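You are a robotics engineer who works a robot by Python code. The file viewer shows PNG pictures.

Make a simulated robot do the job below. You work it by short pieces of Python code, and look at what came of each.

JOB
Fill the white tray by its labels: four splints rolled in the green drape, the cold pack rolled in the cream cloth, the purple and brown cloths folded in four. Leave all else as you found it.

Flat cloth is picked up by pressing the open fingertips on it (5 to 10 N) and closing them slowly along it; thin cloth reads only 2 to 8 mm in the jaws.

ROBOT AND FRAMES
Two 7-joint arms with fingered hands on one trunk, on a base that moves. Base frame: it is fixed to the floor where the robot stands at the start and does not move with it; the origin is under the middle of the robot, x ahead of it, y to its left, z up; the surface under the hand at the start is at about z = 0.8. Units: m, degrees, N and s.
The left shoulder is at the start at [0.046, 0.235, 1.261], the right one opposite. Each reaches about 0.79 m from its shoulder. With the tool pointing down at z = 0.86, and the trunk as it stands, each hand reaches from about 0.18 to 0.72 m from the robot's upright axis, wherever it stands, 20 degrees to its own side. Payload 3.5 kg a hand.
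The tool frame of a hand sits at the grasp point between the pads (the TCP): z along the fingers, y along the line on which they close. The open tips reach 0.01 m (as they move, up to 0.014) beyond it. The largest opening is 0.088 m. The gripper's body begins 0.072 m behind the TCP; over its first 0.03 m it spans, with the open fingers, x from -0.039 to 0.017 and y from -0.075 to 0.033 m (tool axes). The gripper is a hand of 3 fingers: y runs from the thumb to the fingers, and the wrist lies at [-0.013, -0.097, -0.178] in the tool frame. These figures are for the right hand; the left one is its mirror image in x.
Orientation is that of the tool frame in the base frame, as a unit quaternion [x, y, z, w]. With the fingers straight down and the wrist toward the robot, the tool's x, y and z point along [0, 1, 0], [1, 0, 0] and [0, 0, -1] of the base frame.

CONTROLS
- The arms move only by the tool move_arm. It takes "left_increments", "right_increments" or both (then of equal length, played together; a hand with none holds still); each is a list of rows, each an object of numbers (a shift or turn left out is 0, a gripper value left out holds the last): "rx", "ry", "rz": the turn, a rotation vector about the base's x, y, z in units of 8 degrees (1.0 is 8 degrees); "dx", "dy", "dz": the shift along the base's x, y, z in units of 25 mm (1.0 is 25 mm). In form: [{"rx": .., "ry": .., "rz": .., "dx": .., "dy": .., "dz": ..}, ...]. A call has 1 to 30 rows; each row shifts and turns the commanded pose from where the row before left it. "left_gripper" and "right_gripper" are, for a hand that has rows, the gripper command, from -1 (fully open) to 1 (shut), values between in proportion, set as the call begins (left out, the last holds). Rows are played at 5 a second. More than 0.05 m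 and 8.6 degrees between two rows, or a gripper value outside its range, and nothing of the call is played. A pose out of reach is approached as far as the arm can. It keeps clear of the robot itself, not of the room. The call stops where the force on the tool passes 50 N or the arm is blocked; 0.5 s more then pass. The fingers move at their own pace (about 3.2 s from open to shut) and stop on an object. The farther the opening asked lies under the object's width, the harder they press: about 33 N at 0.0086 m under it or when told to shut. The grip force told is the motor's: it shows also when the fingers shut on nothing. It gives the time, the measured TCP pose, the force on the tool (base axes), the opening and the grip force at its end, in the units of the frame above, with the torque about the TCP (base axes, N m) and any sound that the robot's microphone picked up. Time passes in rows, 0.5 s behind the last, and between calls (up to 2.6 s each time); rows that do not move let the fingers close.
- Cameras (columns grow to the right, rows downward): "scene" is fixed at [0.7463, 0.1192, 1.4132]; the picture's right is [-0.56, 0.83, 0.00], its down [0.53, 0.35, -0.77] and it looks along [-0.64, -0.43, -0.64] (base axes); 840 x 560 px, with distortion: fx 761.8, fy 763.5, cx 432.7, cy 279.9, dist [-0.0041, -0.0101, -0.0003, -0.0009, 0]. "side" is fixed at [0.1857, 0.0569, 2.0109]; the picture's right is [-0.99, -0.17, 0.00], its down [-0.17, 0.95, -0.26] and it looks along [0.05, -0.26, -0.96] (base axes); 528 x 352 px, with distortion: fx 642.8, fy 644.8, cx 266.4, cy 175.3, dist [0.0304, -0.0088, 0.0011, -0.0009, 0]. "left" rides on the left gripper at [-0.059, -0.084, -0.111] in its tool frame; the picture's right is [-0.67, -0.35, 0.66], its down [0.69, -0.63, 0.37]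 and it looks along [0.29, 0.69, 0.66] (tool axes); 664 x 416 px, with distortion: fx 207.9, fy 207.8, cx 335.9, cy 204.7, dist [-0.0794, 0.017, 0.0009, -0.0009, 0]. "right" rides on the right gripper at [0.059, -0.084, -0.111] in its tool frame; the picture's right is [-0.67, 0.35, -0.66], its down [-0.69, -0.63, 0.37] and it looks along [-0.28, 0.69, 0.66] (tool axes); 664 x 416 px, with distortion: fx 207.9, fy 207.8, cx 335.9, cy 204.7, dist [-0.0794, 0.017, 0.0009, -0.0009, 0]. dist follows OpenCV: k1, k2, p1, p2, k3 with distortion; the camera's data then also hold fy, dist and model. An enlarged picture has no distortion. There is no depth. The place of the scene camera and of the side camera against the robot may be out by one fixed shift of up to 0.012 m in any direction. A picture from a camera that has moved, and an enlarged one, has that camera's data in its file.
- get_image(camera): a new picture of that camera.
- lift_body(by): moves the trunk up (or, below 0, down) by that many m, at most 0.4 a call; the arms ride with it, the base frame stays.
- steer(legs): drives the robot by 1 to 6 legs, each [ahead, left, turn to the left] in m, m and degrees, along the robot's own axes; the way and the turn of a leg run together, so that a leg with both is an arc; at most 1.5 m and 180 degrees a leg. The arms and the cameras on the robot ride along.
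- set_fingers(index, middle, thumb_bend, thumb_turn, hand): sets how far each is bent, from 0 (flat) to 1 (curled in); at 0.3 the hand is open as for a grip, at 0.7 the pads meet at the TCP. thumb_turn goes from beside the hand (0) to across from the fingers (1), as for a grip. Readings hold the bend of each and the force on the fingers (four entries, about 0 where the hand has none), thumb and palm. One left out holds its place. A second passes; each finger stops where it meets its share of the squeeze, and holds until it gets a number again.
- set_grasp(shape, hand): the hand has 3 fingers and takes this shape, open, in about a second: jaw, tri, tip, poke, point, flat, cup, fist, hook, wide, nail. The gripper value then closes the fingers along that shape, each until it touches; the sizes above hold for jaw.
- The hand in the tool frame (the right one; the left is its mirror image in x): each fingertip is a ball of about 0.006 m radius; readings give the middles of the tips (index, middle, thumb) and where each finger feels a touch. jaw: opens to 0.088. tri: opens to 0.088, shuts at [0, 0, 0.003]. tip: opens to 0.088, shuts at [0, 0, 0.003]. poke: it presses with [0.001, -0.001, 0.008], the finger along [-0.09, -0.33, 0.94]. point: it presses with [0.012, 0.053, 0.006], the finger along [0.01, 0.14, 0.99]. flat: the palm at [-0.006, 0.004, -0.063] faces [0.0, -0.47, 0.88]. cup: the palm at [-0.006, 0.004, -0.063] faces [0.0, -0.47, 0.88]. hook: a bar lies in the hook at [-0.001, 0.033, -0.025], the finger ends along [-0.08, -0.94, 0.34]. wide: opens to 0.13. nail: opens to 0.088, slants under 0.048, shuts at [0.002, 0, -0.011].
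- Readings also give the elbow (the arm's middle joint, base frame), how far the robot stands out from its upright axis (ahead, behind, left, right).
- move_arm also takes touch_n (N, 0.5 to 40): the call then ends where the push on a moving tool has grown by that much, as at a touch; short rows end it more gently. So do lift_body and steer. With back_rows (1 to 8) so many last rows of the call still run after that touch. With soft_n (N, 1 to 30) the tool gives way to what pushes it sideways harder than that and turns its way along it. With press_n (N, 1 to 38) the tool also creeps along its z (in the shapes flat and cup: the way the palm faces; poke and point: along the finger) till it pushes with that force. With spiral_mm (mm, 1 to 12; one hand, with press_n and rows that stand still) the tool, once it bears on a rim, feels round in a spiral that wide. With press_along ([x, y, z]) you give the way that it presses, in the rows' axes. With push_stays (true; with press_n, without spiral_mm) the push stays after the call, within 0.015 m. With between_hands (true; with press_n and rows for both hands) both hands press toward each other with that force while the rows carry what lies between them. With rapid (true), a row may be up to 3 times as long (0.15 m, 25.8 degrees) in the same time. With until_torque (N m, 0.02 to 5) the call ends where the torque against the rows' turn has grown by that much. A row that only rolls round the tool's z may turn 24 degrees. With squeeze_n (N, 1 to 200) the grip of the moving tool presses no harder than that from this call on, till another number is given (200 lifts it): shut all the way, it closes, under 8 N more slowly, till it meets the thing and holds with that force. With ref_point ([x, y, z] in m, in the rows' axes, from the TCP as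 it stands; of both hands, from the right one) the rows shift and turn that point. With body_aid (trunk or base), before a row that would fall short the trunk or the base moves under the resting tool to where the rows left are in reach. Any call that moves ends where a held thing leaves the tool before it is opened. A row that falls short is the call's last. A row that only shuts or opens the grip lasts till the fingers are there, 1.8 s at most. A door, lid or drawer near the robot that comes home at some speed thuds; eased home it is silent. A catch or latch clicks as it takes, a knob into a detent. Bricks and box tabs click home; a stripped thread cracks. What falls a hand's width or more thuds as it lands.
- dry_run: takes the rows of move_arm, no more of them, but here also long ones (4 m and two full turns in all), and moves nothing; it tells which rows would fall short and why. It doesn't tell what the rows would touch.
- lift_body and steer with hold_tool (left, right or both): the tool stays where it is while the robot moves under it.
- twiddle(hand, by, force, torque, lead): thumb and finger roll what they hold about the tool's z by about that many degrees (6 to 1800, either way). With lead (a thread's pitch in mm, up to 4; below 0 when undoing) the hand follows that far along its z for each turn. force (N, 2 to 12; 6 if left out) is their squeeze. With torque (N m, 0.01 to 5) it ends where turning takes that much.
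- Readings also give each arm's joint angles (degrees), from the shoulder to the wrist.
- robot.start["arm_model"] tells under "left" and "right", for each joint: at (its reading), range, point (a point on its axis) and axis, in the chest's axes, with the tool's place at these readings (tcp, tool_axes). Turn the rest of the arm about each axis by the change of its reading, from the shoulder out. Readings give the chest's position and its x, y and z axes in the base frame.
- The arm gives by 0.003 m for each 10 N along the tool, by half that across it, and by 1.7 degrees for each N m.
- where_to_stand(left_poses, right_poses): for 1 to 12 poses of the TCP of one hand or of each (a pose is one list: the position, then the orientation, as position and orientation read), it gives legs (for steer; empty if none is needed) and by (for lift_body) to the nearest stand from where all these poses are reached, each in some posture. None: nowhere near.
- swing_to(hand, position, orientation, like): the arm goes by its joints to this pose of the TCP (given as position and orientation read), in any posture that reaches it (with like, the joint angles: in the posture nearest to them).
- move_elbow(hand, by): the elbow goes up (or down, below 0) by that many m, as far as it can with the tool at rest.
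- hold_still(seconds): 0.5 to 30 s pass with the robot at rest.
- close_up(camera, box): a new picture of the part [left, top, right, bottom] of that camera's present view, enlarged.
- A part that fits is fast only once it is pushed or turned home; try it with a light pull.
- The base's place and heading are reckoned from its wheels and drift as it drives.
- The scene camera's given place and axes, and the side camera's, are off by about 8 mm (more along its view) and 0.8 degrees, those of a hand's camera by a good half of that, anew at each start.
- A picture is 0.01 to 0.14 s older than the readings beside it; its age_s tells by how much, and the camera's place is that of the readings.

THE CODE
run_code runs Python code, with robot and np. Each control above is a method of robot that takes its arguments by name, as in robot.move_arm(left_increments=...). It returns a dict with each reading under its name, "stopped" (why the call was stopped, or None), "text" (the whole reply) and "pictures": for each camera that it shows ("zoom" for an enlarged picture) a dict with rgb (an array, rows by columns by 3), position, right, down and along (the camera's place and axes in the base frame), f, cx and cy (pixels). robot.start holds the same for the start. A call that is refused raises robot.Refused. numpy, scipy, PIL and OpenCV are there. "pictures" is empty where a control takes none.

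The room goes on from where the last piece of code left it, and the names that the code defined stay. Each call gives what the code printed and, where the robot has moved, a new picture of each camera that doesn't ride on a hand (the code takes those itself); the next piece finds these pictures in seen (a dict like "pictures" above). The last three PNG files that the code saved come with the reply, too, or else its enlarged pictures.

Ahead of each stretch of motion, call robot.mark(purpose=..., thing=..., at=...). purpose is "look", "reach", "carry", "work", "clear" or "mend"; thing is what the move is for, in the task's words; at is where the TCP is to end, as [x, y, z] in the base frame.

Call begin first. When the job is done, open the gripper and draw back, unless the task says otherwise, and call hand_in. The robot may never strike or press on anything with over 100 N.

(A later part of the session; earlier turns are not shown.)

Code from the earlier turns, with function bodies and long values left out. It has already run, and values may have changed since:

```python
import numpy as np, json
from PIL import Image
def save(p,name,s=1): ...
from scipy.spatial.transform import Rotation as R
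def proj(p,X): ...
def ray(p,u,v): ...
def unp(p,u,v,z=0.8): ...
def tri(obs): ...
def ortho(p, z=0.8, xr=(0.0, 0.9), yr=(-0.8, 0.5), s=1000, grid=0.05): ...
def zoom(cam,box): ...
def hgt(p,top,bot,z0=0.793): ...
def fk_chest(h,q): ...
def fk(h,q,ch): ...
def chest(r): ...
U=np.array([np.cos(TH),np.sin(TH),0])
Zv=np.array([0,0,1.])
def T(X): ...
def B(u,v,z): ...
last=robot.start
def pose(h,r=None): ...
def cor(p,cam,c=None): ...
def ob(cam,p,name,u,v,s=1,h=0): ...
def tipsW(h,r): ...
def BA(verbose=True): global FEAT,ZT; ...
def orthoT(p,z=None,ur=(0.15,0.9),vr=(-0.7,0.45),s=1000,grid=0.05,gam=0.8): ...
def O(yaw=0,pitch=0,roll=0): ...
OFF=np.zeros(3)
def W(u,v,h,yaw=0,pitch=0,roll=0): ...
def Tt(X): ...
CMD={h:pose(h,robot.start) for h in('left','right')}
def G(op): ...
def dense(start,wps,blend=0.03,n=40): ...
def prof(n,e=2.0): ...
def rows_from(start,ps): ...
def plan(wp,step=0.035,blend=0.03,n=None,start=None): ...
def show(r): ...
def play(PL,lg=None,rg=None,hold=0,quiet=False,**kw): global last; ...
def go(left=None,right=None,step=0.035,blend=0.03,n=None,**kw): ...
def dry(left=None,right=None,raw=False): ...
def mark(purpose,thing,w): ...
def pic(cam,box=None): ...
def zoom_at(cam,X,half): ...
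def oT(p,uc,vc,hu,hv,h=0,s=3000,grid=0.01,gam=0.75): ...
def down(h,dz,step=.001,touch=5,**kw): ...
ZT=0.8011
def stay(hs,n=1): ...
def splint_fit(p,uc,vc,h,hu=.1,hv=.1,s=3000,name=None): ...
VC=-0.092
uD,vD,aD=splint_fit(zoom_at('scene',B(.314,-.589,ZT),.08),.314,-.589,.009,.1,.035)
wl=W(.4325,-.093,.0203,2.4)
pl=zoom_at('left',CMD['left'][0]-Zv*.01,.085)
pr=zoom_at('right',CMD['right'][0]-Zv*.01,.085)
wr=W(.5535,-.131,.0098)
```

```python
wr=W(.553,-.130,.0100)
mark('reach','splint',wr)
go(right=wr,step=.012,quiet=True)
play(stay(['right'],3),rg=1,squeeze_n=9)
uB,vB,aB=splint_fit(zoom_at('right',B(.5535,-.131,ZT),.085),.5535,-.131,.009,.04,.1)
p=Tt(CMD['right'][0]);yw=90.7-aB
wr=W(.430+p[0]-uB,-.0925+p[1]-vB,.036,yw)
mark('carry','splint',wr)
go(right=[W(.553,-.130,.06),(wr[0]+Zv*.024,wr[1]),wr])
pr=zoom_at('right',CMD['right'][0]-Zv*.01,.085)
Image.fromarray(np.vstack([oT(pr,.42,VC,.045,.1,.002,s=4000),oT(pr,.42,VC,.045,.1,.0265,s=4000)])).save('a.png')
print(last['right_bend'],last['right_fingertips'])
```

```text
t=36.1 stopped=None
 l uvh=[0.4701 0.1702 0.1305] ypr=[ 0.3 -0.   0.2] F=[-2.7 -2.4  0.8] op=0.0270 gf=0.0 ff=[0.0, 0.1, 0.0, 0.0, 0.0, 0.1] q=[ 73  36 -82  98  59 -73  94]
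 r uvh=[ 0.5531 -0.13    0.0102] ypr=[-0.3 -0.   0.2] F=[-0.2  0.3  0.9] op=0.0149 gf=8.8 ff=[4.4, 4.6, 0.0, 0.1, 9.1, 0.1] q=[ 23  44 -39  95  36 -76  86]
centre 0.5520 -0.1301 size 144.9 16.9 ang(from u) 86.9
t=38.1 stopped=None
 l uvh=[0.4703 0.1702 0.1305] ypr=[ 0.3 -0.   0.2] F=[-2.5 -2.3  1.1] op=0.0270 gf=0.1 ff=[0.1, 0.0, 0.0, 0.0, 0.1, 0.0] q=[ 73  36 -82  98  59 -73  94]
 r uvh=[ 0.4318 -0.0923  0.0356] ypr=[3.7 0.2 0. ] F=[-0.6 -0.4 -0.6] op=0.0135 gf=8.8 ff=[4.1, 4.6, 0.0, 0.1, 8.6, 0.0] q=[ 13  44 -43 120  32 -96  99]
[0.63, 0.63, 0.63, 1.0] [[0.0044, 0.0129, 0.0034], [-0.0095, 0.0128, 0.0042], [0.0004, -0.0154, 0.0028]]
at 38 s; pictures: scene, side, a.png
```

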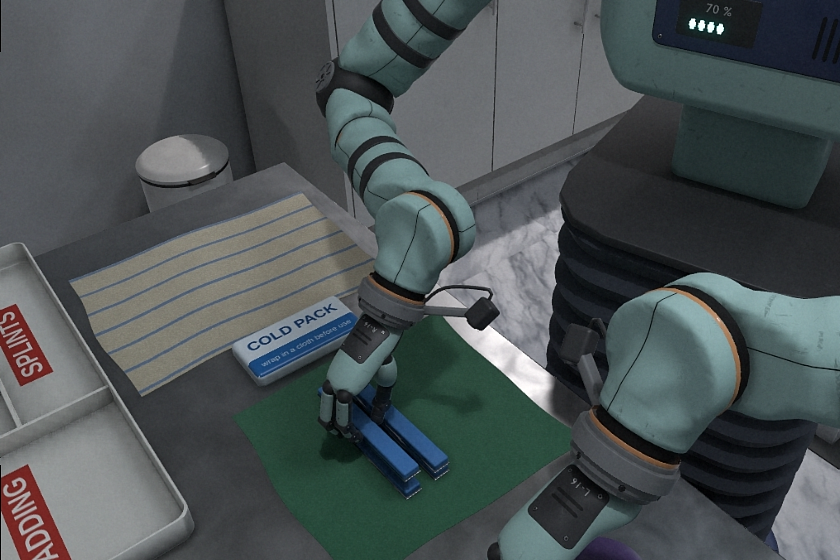

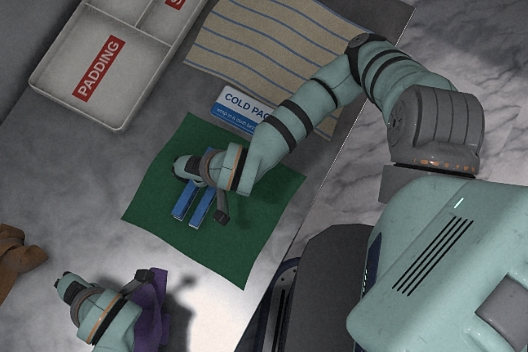

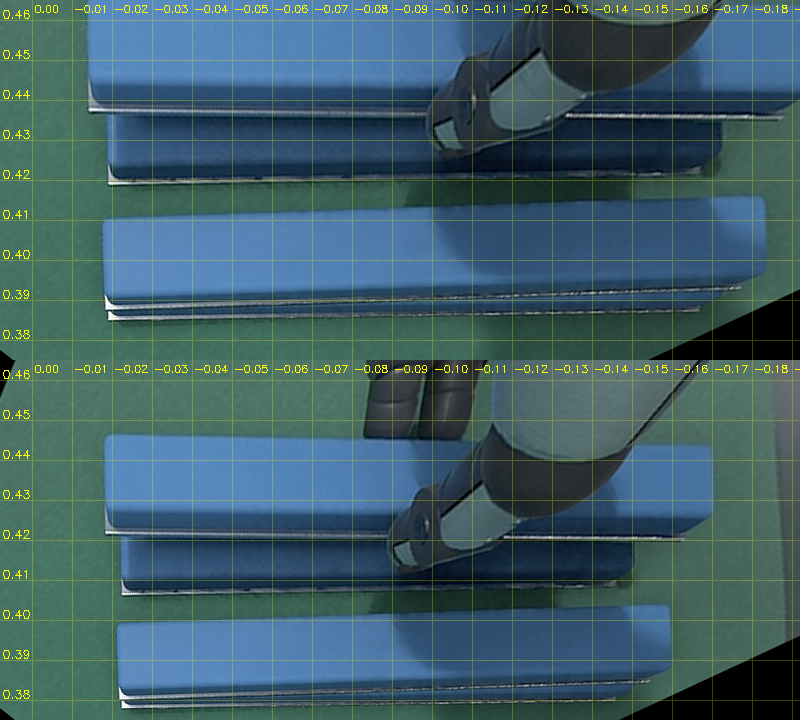

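```python
wr=W(.4312,-.0925,.0225,5.3)
mark('carry','splint',wr)
go(right=wr,step=.008)
print(last.get('right_touch'))
r=robot.set_fingers(index=.55,middle=.55,hand='right');last=r;show(r);print(r['right_fingertips'])
mark('reach','splints',W(.417,-.093,.0145,2))
go(right=W(.433,-.0925,.042,5),step=.015,quiet=True)
go(right=W(.417,-.093,.042,3),n=5,rg=G(.076))
save(zoom_at('scene',B(.415,-.093,ZT),.07),'a.png')
```

```text
t=38.9 stopped=None
 l uvh=[0.4701 0.1702 0.1305] ypr=[ 0.3 -0.   0.2] F=[-2.6 -2.5  1. ] op=0.0270 gf=0.1 ff=[0.0, 0.1, 0.0, 0.1, 0.1, 0.1] q=[ 73  36 -82  98  59 -73  94]
 r uvh=[ 0.4306 -0.0929  0.0224] ypr=[ 5.5 -0.   0.2] F=[ 0.2 -0.2  0.1] op=0.0135 gf=8.6 ff=[4.0, 4.6, 0.1, 0.0, 8.7, 0.0] q=[ 13  44 -44 118  30 -92  97]
[[0.0056, 0.0089, 0.0028], [-0.0078, 0.0085, 0.0042], [0.0003, -0.0112, 0.0033]]
t=40.1 stopped=None
 l uvh=[0.4701 0.1702 0.1305] ypr=[ 0.3 -0.   0.2] F=[-2.5 -2.3  1. ] op=0.0270 gf=0.0 ff=[0.0, 0.0, 0.1, 0.0, 0.0, 0.0] q=[ 73  36 -82  98  59 -73  94]
 r uvh=[ 0.4307 -0.0925  0.0229] ypr=[ 5.5 -0.   0.2] F=[ 0.1 -0.3 -0.1] op=0.0219 gf=0.1 ff=[0.0, 0.0, 0.1, 0.1, 0.1, 0.0] q=[ 13  44 -44 118  30 -92  97]
[[0.0047, 0.0221, 0.0032], [-0.0086, 0.0225, 0.0028], [0.0004, -0.0154, 0.0028]]
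t=42.2 stopped=None
 l uvh=[0.47   0.1703 0.1305] ypr=[ 0.3 -0.   0.2] F=[-2.5 -2.3  1. ] op=0.0270 gf=0.1 ff=[0.0, 0.0, 0.0, 0.0, 0.2, 0.1] q=[ 73  36 -82  98  59 -73  94]
 r uvh=[ 0.4175 -0.0926  0.0421] ypr=[ 3.2  0.1 -0.1] F=[ 0.2 -0.4  0.2] op=0.0748 gf=0.0 ff=[0.0, 0.0, 0.0, 0.1, 0.0, 0.1] q=[  11   42  -42  123   32 -100  100]
at 42 s; pictures: scene, side, a.png
```

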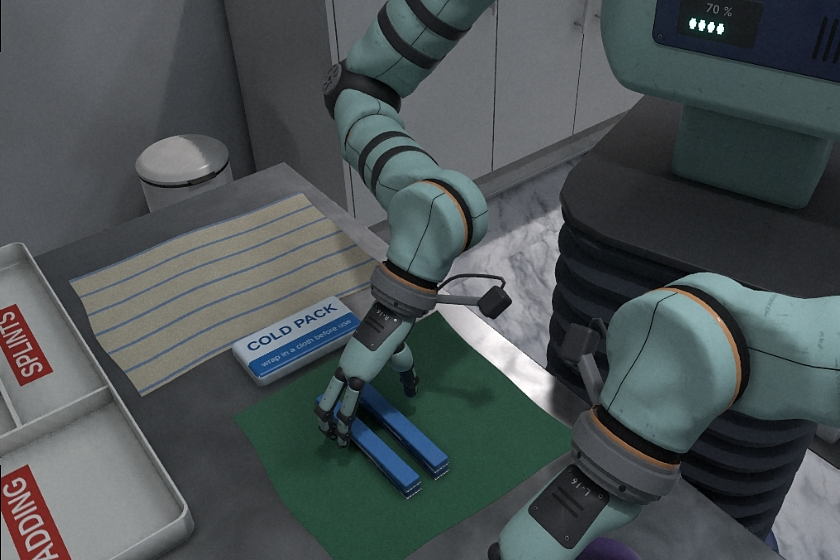

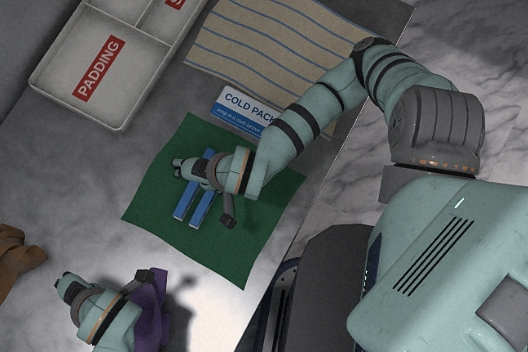

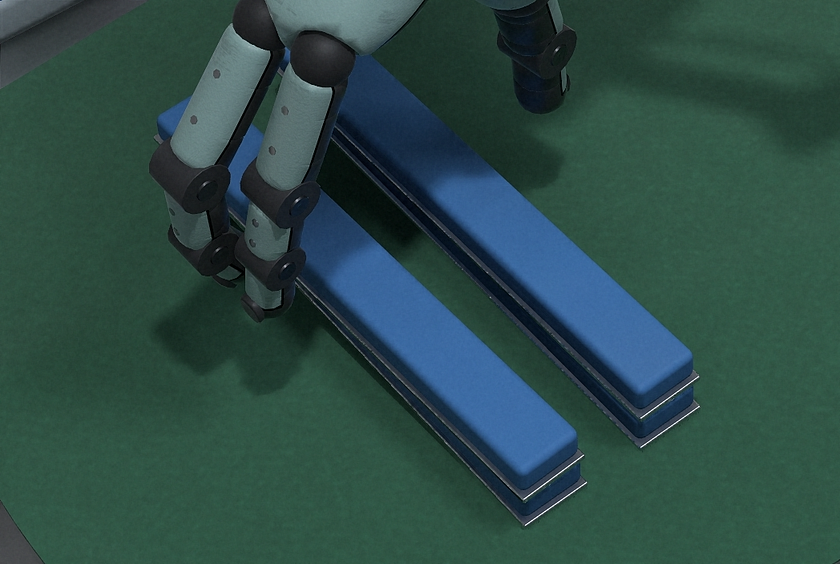

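```python
mark('work','splints',W(.417,-.093,.0138,3))
go(right=W(.417,-.093,.0138,3),step=.012,quiet=True)
play(stay(['right'],4),rg=G(.035),squeeze_n=4)
print(last.get('right_touch'))
save(zoom_at('scene',B(.415,-.093,ZT),.08),'a.png')
```

```text
t=45.6 stopped=None
 l uvh=[0.47   0.1703 0.1305] ypr=[ 0.3 -0.   0.2] F=[-3.1 -2.9  0.6] op=0.0270 gf=0.1 ff=[0.1, 0.1, 0.1, 0.0, 0.0, 0.1] q=[ 73  36 -82  98  59 -73  94]
 r uvh=[ 0.4167 -0.0933  0.0142] ypr=[2.8 0.1 0.1] F=[0.2 0.4 0.4] op=0.0362 gf=0.2 ff=[1.0, 1.0, 0.1, 0.0, 2.0, 0.0] q=[ 11  43 -45 119  28 -94 101]
[[0.0045, 0.0208, 0.0044], [-0.0094, 0.0195, 0.0043], [-0.0005, -0.0198, 0.0034]]
at 46 s; pictures: scene, side, a.png
```

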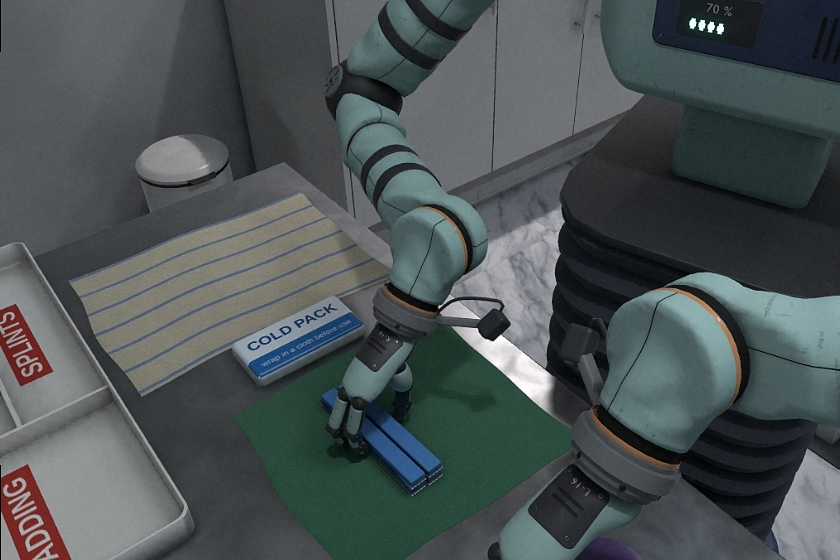

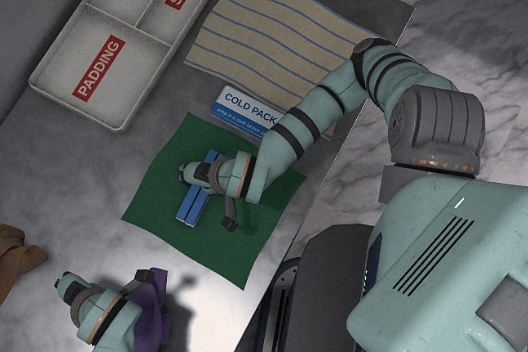

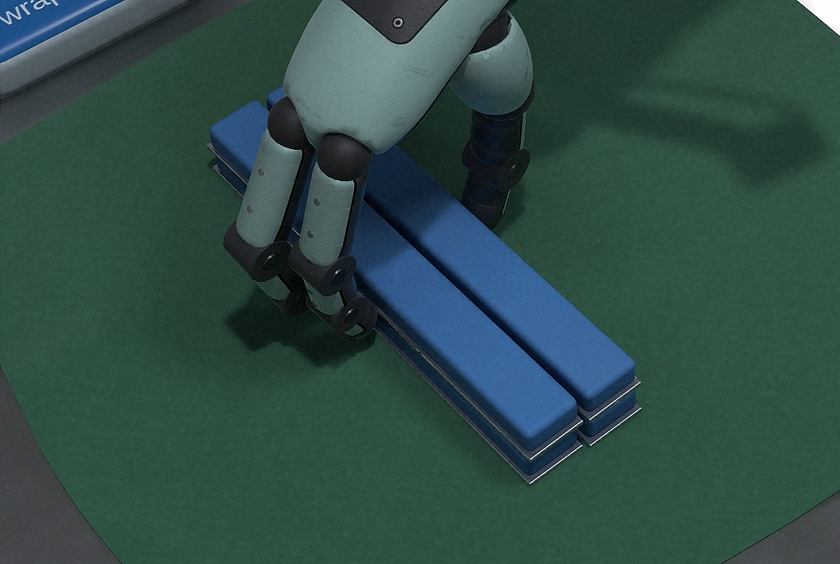

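```python
def base_now():
    x,y,a=last['robot x, y, heading'];return np.array([x,y,0]),a
def rel(w,u0,v0,hd=-17.5):
    b,a=base_now();Rz=R.from_rotvec(Zv*np.radians(a-hd))
    return (b+Rz.apply(w[0]-B(u0,v0,0)-OFF),Rz*w[1])
def pl_(w): return [float(x) for x in np.r_[w[0],w[1].as_quat()]]
for u0 in(-.04,-.07):
    seq=lambda v:[W(.505,v,.06),W(.505,v,.01),W(.46,v,.06,0,15),W(.40,v,.03,0,30),W(.39,v,.08,0,15),W(.27,v,.06),W(.27,v,.01),W(.35,v,.11,0,-10),W(.47,v,.03,0,-35)]
    Lw=[rel(w,u0,-.09) for w in seq(.01)];Rw=[rel(w,u0,-.09) for w in seq(-.19)]
    print(u0);dry(left=Lw,right=Rw)
    print(robot.where_to_stand(left_poses=[pl_(w) for w in Lw],right_poses=[pl_(w) for w in Rw])['text'])
```

```text
-0.04
every row is in reach
left fingertips at the last pose, as now bent (base frame): [[0.529, 0.097, 0.817], [0.529, 0.111, 0.817], [0.496, 0.102, 0.84]]
right fingertips at the last pose, as now bent (base frame): [[0.532, -0.093, 0.814], [0.532, -0.107, 0.814], [0.492, -0.098, 0.842]]
legs: [[0.0, 0.15, 0.0], [0.0, 0.0, -15.0]]
by: -0.1
-0.07
every row is in reach
left fingertips at the last pose, as now bent (base frame): [[0.559, 0.097, 0.817], [0.559, 0.111, 0.817], [0.526, 0.102, 0.84]]
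right fingertips at the last pose, as now bent (base frame): [[0.562, -0.093, 0.814], [0.562, -0.107, 0.814], [0.522, -0.098, 0.842]]
legs: []
by: -0.1
at 46 s; pictures: scene, side
```

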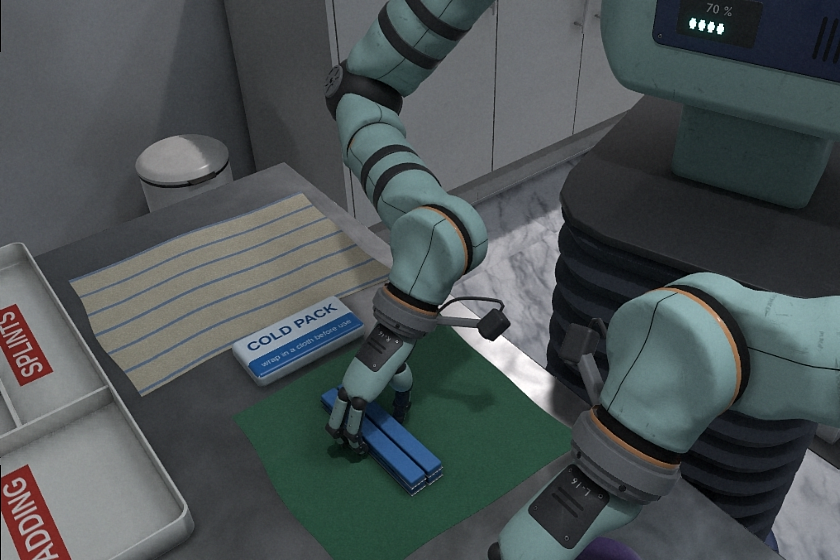

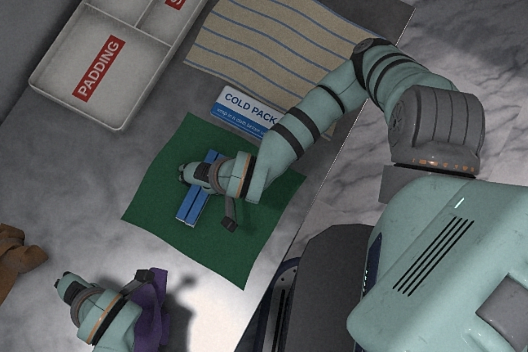

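```python
def drive(u0,v0,hd=-17.5,**kw):
    global last
    b,a=base_now();d=R.from_rotvec(-Zv*np.radians(a)).apply(B(u0,v0,0)+OFF*[1,1,0]-b);ph=np.radians(hd-a)
    k=1 if abs(ph)<1e-4 else (ph/2)/np.sin(ph/2)
    d=k*R.from_rotvec(-Zv*ph/2).apply(d)
    r=robot.steer(legs=[[float(d[0]),float(d[1]),float(np.degrees(ph))]],**kw);last=r
    for h in CMD: CMD[h]=pose(h,r)
    show(r);b,a=base_now();print('base',T(b-OFF).round(3),a,r['stands out']);return r
def lift(by,**kw):
    global last
    r=robot.lift_body(by=by,**kw);last=r
    for h in CMD: CMD[h]=pose(h,r)
    show(r);print(r['chest position'],r['chest axes'],r['trunk travel left (down, up)'],r['left_elbow'],r['right_elbow']);return r
mark('clear','splints',W(.417,-.093,.05,3))
play(stay(['right'],1),rg=G(.052),quiet=True)
wl=W(.505,.012,.085);wr=W(.502,-.195,.085)
mark('reach','green drape',wr)
go(right=[W(.417,-.093,.06,3),wr],left=wl)
drive(-.06,-.09,hold_tool='both')
pl=pic('left');pr=pic('right')
Image.fromarray(np.vstack([oT(pl,.5,-.09,.16,.25,s=2000,grid=.05),oT(pr,.5,-.09,.16,.25,s=2000,grid=.05)])).save('a.png')
```

```text
t=48.6 stopped=None
 l uvh=[0.5052 0.0123 0.0847] ypr=[-0.3 -0.1 -0.1] F=[ 0.1 -1.3  2.4] op=0.0270 gf=0.0 ff=[0.1, 0.1, 0.0, 0.0, 0.0, 0.0] q=[ 74   5 -83  68  56 -73  96]
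 r uvh=[ 0.5025 -0.1949  0.0852] ypr=[ 0.1  0.2 -0.1] F=[-0.7  0.8 -1.4] op=0.0524 gf=0.1 ff=[0.1, 0.0, 0.1, 0.1, 0.0, 0.0] q=[ 12  60 -29 118  46 -84  90]
t=51.9 stopped=None
 l uvh=[0.5058 0.0105 0.0847] ypr=[-0.8 -0.1 -0.2] F=[-1.5 -0.9  1.7] op=0.0270 gf=0.0 ff=[0.1, 0.0, 0.0, 0.1, 0.0, 0.1] q=[ 68  37 -81  83  56 -68  96]
 r uvh=[ 0.5018 -0.1965  0.0847] ypr=[-0.5 -0.   0. ] F=[-1.5 -0.6 -0.9] op=0.0524 gf=0.1 ff=[0.0, 0.0, 0.1, 0.0, 0.0, 0.0] q=[ 46  25 -45  82  44 -85  77]
base [-0.063 -0.091  0.   ] -17.8 [0.62, 0.26, 0.41, 0.39]
at 52 s; pictures: scene, side, a.png
```

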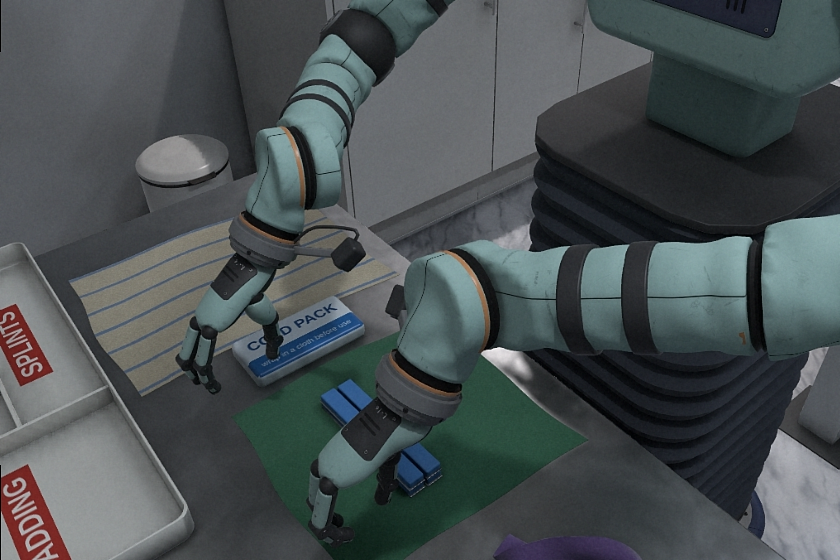

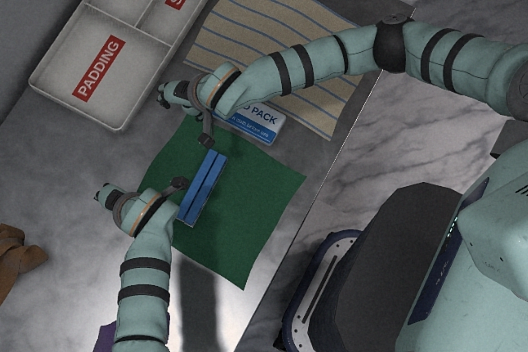

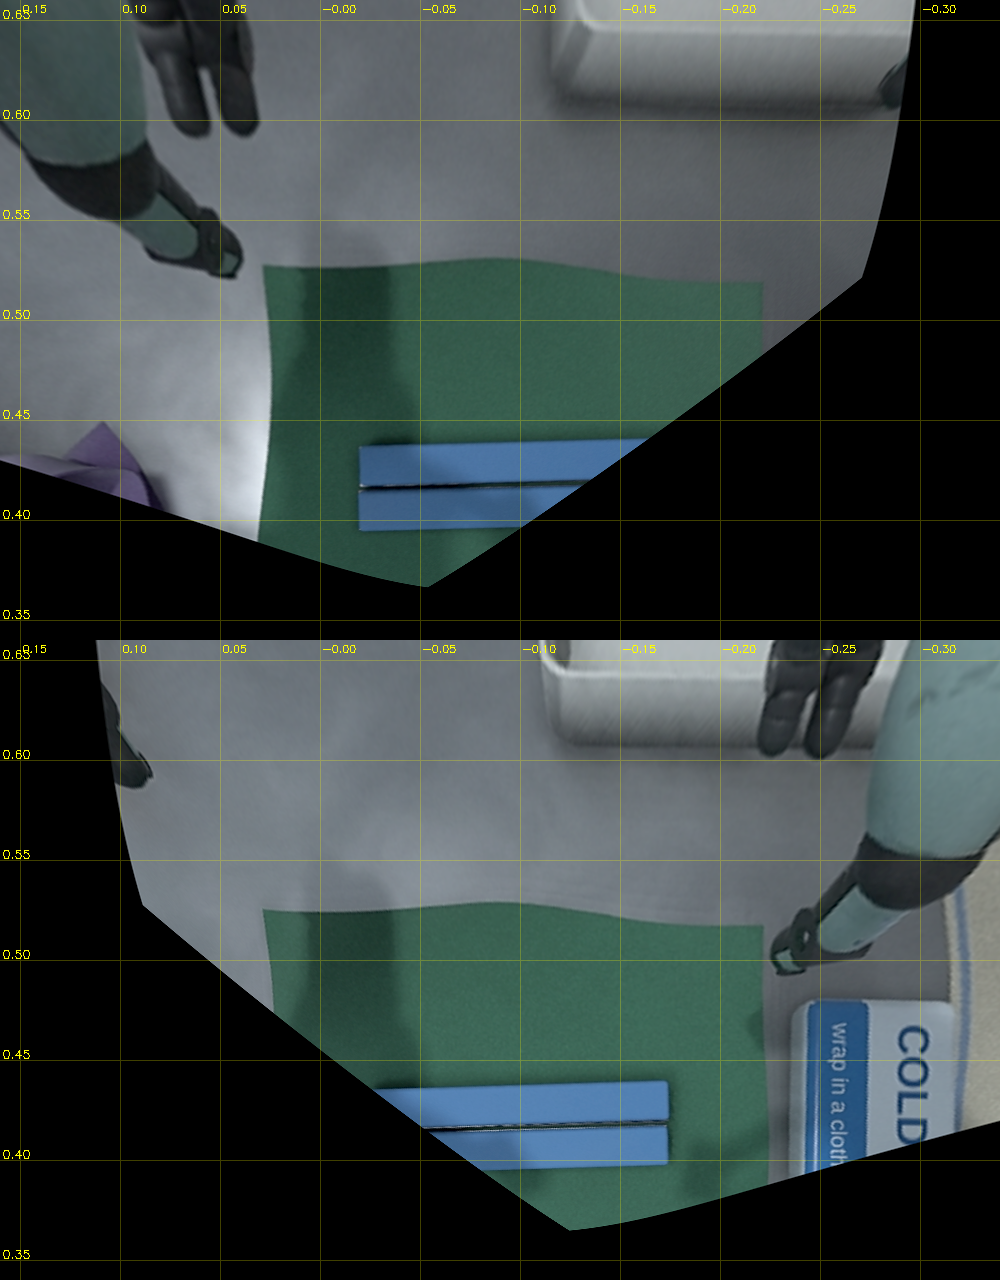

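```python
wl=W(.5025,-.003,.0135,0);wr=W(.4955,-.19,.0135,0)
mark('reach','green drape',wr)
go(left=wl,right=wr,lg=G(.024),rg=G(.024),step=.02,quiet=True)
r=play(stay(['left','right'],4),press_n=6)
print(last.get('left_touch'),last.get('right_touch'))
def handviews(half=.05,name='a.png',gam=.75):
    a=zoom_at('left',CMD['left'][0],half);b=zoom_at('right',CMD['right'][0],half)
    im=np.hstack([a['rgb'],b['rgb']]);Image.fromarray(np.clip(255*(im/255.)**gam,0,255).astype(np.uint8)).save(name);return a,b
handviews(name='b.png')
mark('work','green drape',wr)
PL={h:[(CMD[h][0]-U*.008*min(1,(i+1)/4),CMD[h][1]) for i in range(8)] for h in CMD}
r=play(PL,lg=1,rg=1,press_n=6,squeeze_n=7)
print(last.get('left_touch'),last.get('right_touch'))
handviews();
```

```text
t=55.0 stopped=None
 l uvh=[ 0.5023 -0.0034  0.0104] ypr=[ 0.3 -0.   0.2] F=[-1.3 -2.9  1.3] op=0.0235 gf=0.1 ff=[0.1, 0.0, 0.1, 0.1, 0.1, 0.1] q=[ 62  28 -82  70  46 -61  96]
 r uvh=[ 0.4948 -0.1901  0.0094] ypr=[ 0. -0.  0.] F=[ 0.1 -0.8  1.8] op=0.0246 gf=0.0 ff=[0.1, 0.1, 0.0, 0.1, 0.0, 0.0] q=[ 43  21 -50  72  34 -71  75]
None None
t=57.1 stopped=None
 l uvh=[ 0.4932 -0.0037  0.0089] ypr=[0.3 0.1 0.2] F=[-1.2 -2.1  4.4] op=0.0000 gf=6.5 ff=[0.0, 0.1, 0.0, 0.0, 0.0, 0.0] q=[ 61  29 -82  72  45 -62  98]
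 r uvh=[ 0.4868 -0.1903  0.0096] ypr=[ 0. -0.  0.] F=[-0.7  0.2  7.3] op=0.0000 gf=6.5 ff=[0.0, 0.0, 0.0, 0.0, 0.1, 0.1] q=[ 42  21 -50  74  34 -72  76]
None None
at 57 s; pictures: scene, side, b.png, a.png
```

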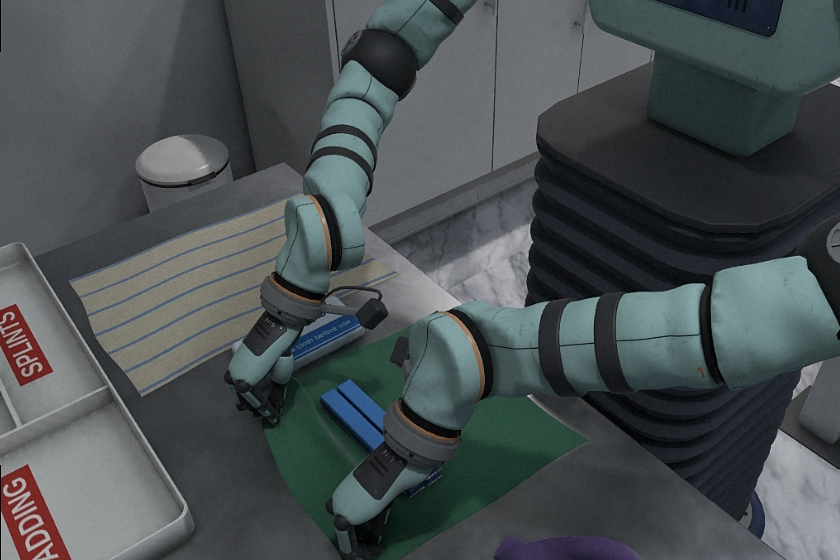

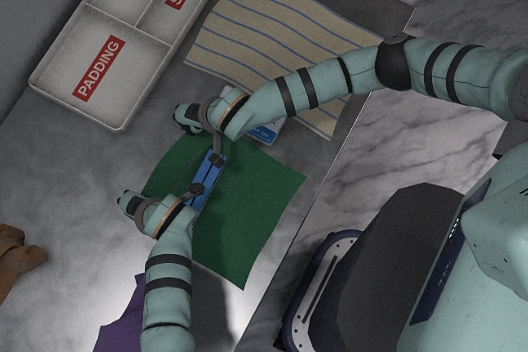

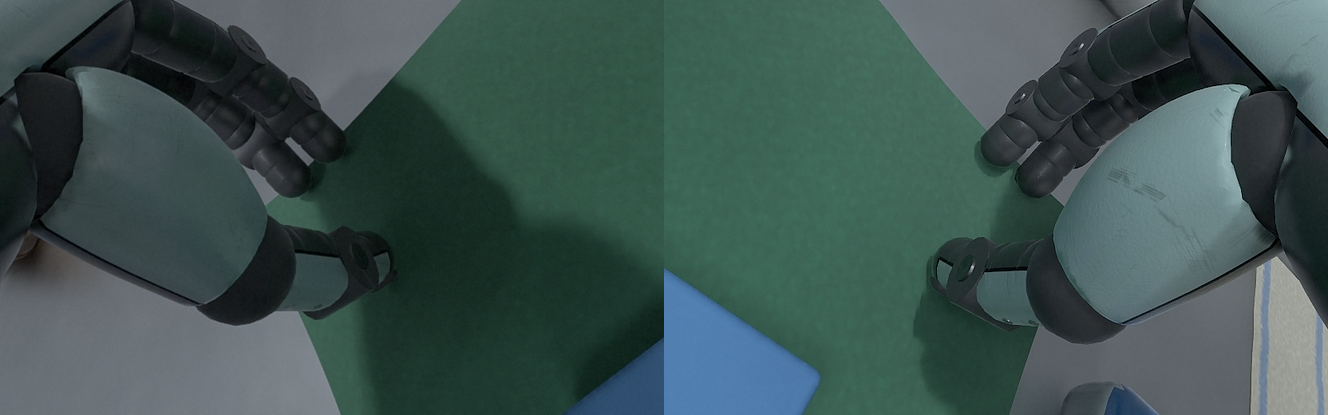

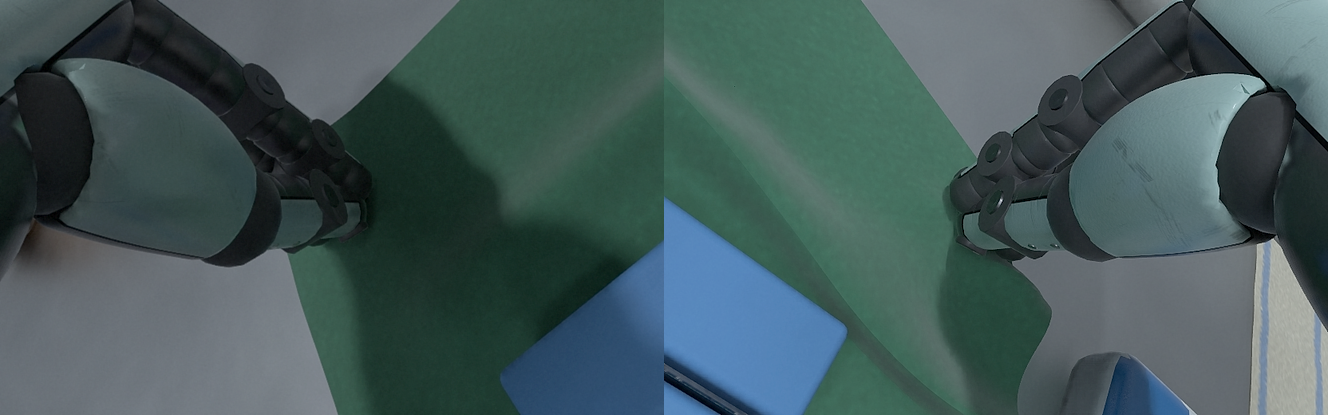

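```python
print(last['text'])
def gam(p,g=.7): return np.clip(255*(p['rgb']/255.)**g,0,255).astype(np.uint8)
a=zoom_at('scene',CMD['right'][0],.04);b=zoom_at('scene',CMD['left'][0],.04)
Image.fromarray(np.hstack([gam(a,.55),gam(b,.55)])).save('a.png')
handviews(.025,'b.png',.5);
```

```text
time_s: 57.1
left_position: [0.4693, -0.1518, 0.81]
left_orientation: [0.805, 0.593, 0.002, 0.0]
left_contact_force: [-1.8, -1.6, 4.4]
left_mean force: [-1.44, -1.77, 3.29]
left_moment: [0.28, -0.07, -0.01]
left_opening: 0.0
left_grasp_force: 6.5
left_shape: jaw
left_bend: [0.7, 0.72, 0.7, 1.0]
left_finger forces: [0.0, 0.1, 0.0, 0.0, 0.0, 0.0]
left_fingertips: [[-0.0063, 0.0017, 0.0021], [0.0089, 0.0003, 0.0035], [0.0003, -0.0032, 0.0037]]
left_joint angles: [61.2, 28.7, -82.4, 71.9, 45.4, -62.4, 97.5]
left_elbow: [0.294, 0.134, 1.113]
right_position: [0.407, -0.3279, 0.8107]
right_orientation: [0.806, 0.591, 0.0, 0.0]
right_contact_force: [-0.6, 0.4, 7.3]
right_mean force: [0.28, -0.11, 6.22]
right_moment: [0.05, 0.0, 0.11]
right_opening: 0.0
right_grasp_force: 6.5
right_shape: jaw
right_bend: [0.71, 0.72, 0.7, 1.0]
right_finger forces: [0.0, 0.0, 0.0, 0.0, 0.1, 0.1]
right_fingertips: [[0.0054, -0.0009, 0.0024], [-0.01, -0.0022, 0.0041], [-0.0008, -0.0053, 0.0039]]
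right_joint angles: [42.1, 21.4, -49.6, 73.5, 33.6, -72.1, 75.5]
right_elbow: [0.052, -0.43, 1.035]
left joints allow a turn about the tool's z of: [40.0, -70.0]
right joints allow a turn about the tool's z of: [70.0, -90.0]
trunk travel left (down, up): [-0.319, 0.135]
robot x, y, heading: [-0.0876, -0.0674, -17.8]
stands out: [0.59, 0.26, 0.38, 0.38]
chest position: [-0.1009, -0.0643, 1.2442]
chest axes: [[0.9507, -0.3059, -0.0512], [0.3063, 0.9519, -0.0002], [0.0488, -0.0155, 0.9987]]
at 57 s; pictures: a.png, b.png
```

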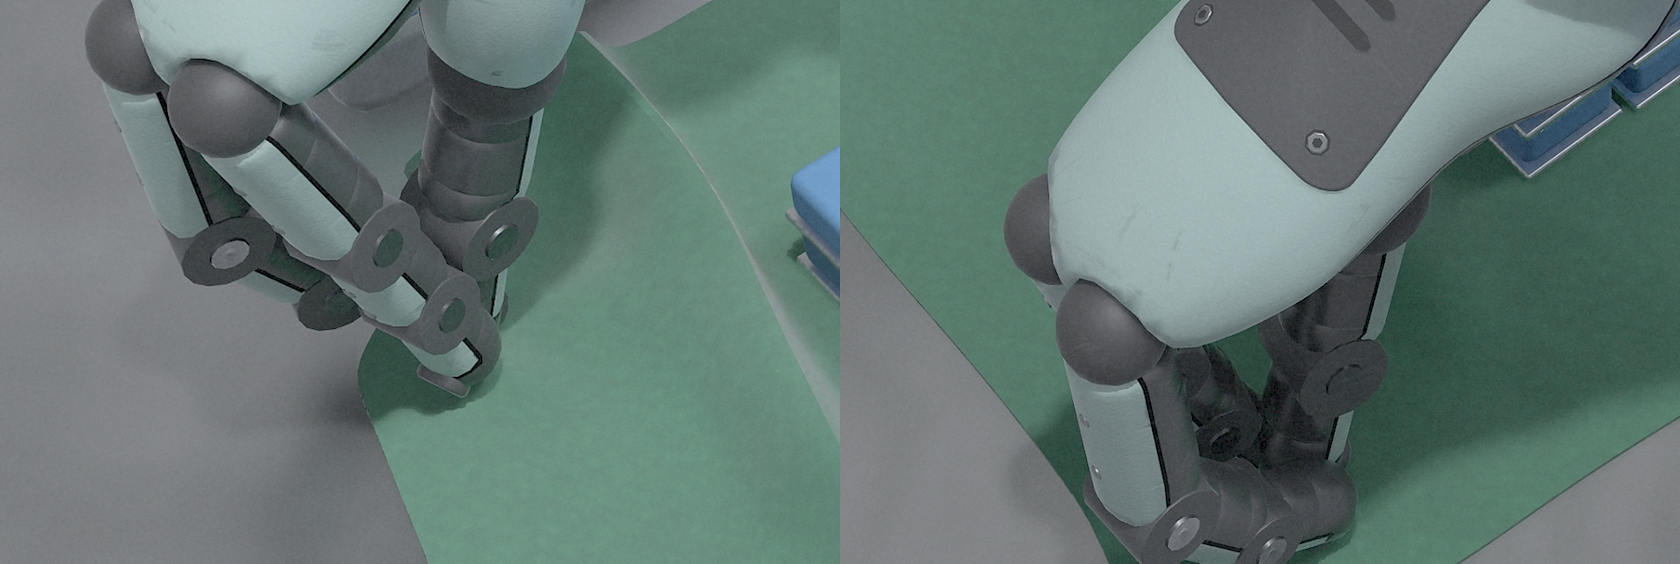

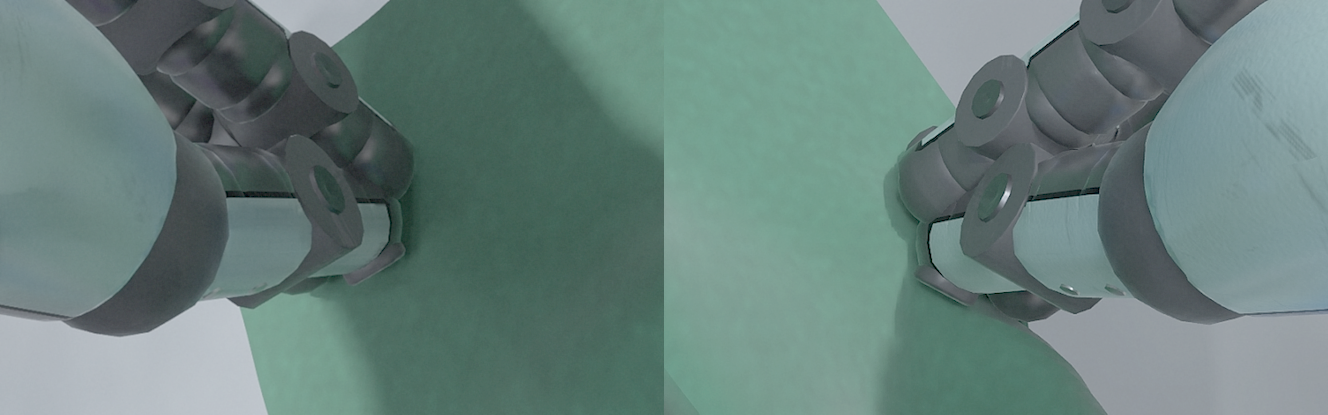

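```python
a=zoom_at('left',CMD['right'][0],.05);b=zoom_at('right',CMD['left'][0],.05)
Image.fromarray(np.hstack([gam(a,.55),gam(b,.55)])).save('a.png')
c=zoom_at('side',CMD['right'][0],.07);d=zoom_at('scene',B(.46,-.09,ZT),.14)
Image.fromarray(gam(c,.6)).resize((1056,708),Image.LANCZOS).save('b.png');Image.fromarray(gam(d,.6)).save('c.png')
```

```text
at 57 s; pictures: a.png, b.png, c.png
```

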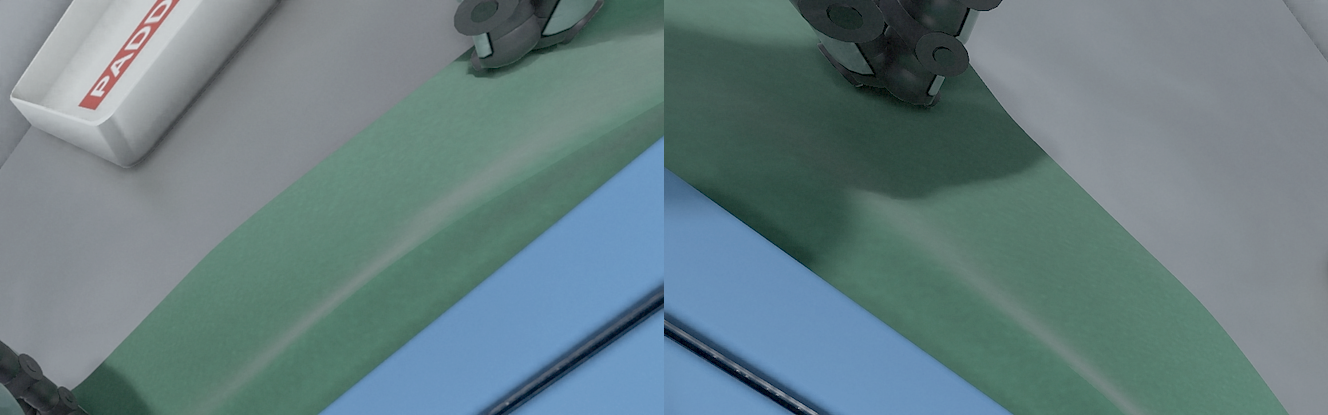

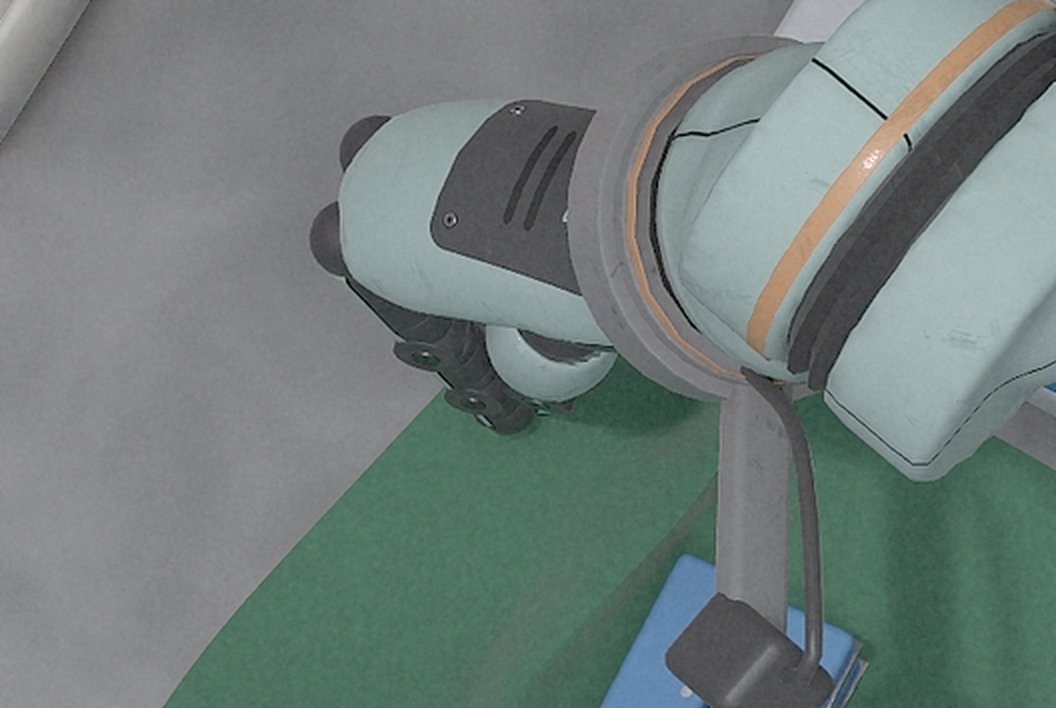

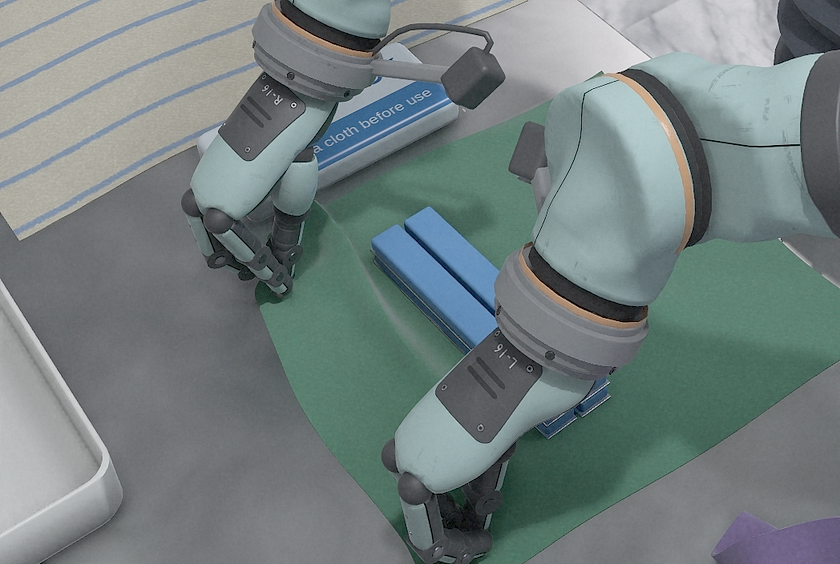

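```python
def sh(h,du=0,dv=0,dh=0): return (CMD[h][0]+B(du,dv,dh),CMD[h][1])
mark('work','green drape',sh('right',0,0,.02))
go(left=sh('left',0,0,.02),right=sh('right',0,0,.02),step=.008)
handviews(.06,'b.png',.6);
d=zoom_at('scene',B(.48,-.10,ZT),.11);Image.fromarray(gam(d,.6)).save('c.png')
```

```text
t=59.3 stopped=None
 l uvh=[ 0.4934 -0.0043  0.0269] ypr=[ 0.3 -0.   0.3] F=[-2.2  0.3 -1.9] op=0.0000 gf=3.0 ff=[0.1, 0.1, 0.0, 0.1, 0.0, 0.0] q=[ 62  30 -81  76  47 -66  98]
 r uvh=[ 0.4874 -0.1907  0.0265] ypr=[ 0. -0.  0.] F=[-0.7  0.8  0. ] op=0.0000 gf=2.9 ff=[0.0, 0.0, 0.1, 0.1, 0.0, 0.0] q=[ 42  22 -48  77  35 -76  76]
at 60 s; pictures: scene, side, b.png, c.png
```

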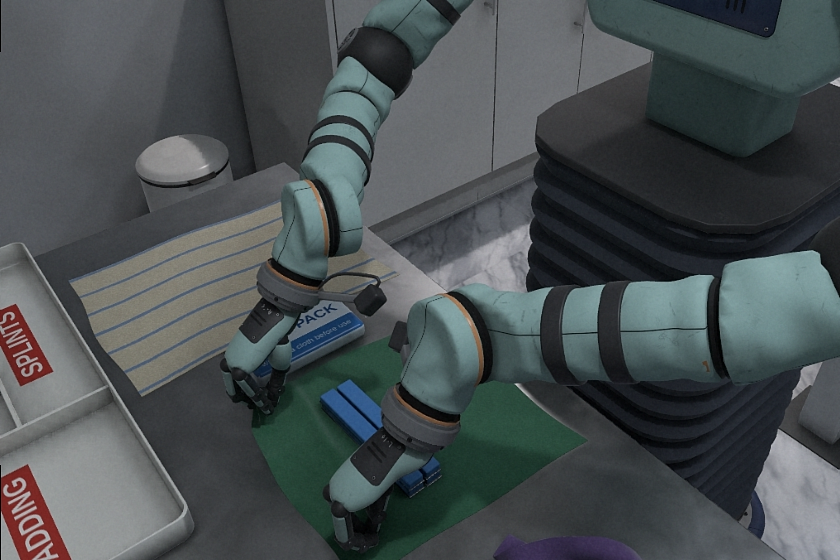

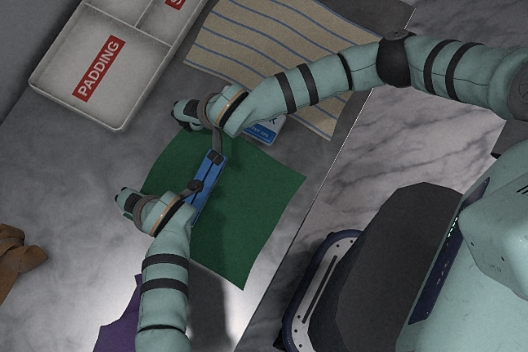

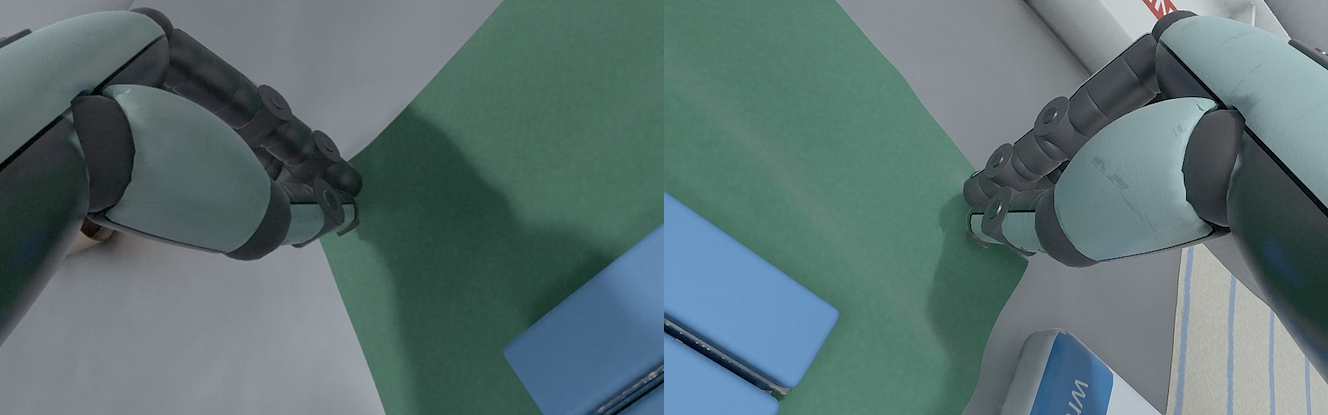

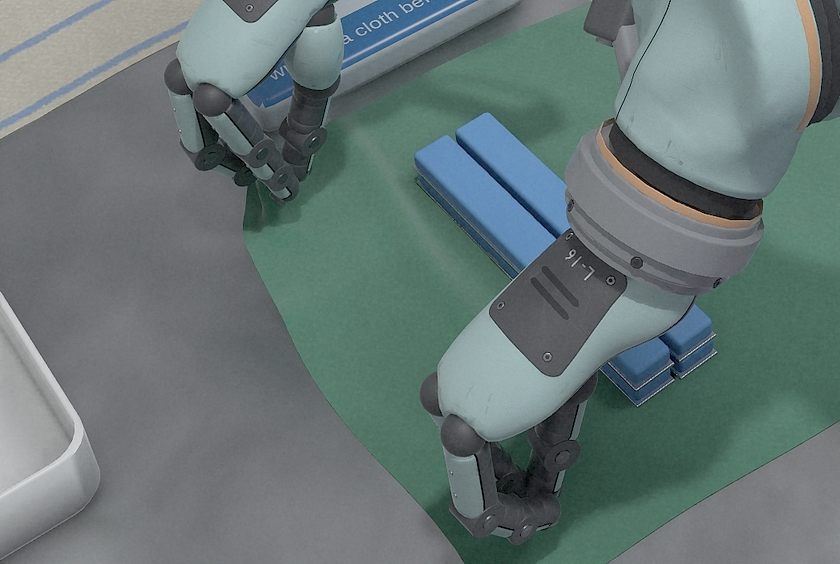

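```python
a=zoom_at('scene',CMD['right'][0]-Zv*.01,.03);b=zoom_at('right',CMD['right'][0]-Zv*.01,.028)
Image.fromarray(np.hstack([gam(a,.5),np.pad(gam(b,.5),((0,149),(0,0),(0,0)))])).save('a.png')
pl=pic('left');pr=pic('right')
Image.fromarray(np.vstack([oT(pl,.48,-.09,.08,.16,s=3000),oT(pr,.48,-.09,.08,.16,s=3000)])).save('b.png')
print(last['text'])
```

```text
time_s: 59.3
left_position: [0.4693, -0.1525, 0.828]
left_orientation: [0.805, 0.593, 0.002, -0.002]
left_contact_force: [-2.0, 0.9, -1.9]
left_moment: [-0.21, -0.39, -0.05]
left_opening: 0.0
left_grasp_force: 3.0
left_shape: jaw
left_bend: [0.7, 0.71, 0.7, 1.0]
left_finger forces: [0.1, 0.1, 0.0, 0.1, 0.0, 0.0]
left_fingertips: [[-0.0056, 0.0031, 0.0043], [0.0098, 0.0023, 0.0031], [0.0011, -0.0032, 0.0021]]
left_joint angles: [62.1, 30.5, -81.3, 75.8, 47.3, -65.7, 98.1]
left_elbow: [0.298, 0.141, 1.122]
right_position: [0.4075, -0.3284, 0.8276]
right_orientation: [0.806, 0.591, 0.0, 0.0]
right_contact_force: [-0.4, 1.0, 0.0]
right_moment: [-0.1, -0.17, 0.03]
right_opening: 0.0
right_grasp_force: 2.9
right_shape: jaw
right_bend: [0.7, 0.71, 0.7, 1.0]
right_finger forces: [0.0, 0.0, 0.1, 0.1, 0.0, 0.0]
right_fingertips: [[0.0058, 0.0011, 0.0028], [-0.0089, 0.0018, 0.0033], [-0.0009, -0.0051, 0.0028]]
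right_joint angles: [42.1, 22.2, -48.2, 77.2, 35.4, -76.1, 75.9]
right_elbow: [0.051, -0.435, 1.037]
left joints allow a turn about the tool's z of: [40.0, -70.0]
right joints allow a turn about the tool's z of: [80.0, -90.0]
trunk travel left (down, up): [-0.319, 0.135]
robot x, y, heading: [-0.0876, -0.0674, -17.8]
stands out: [0.59, 0.26, 0.39, 0.38]
chest position: [-0.099, -0.0653, 1.2442]
chest axes: [[0.9506, -0.3059, -0.053], [0.3063, 0.9519, 0.0001], [0.0504, -0.0163, 0.9986]]
at 60 s; pictures: a.png, b.png
```

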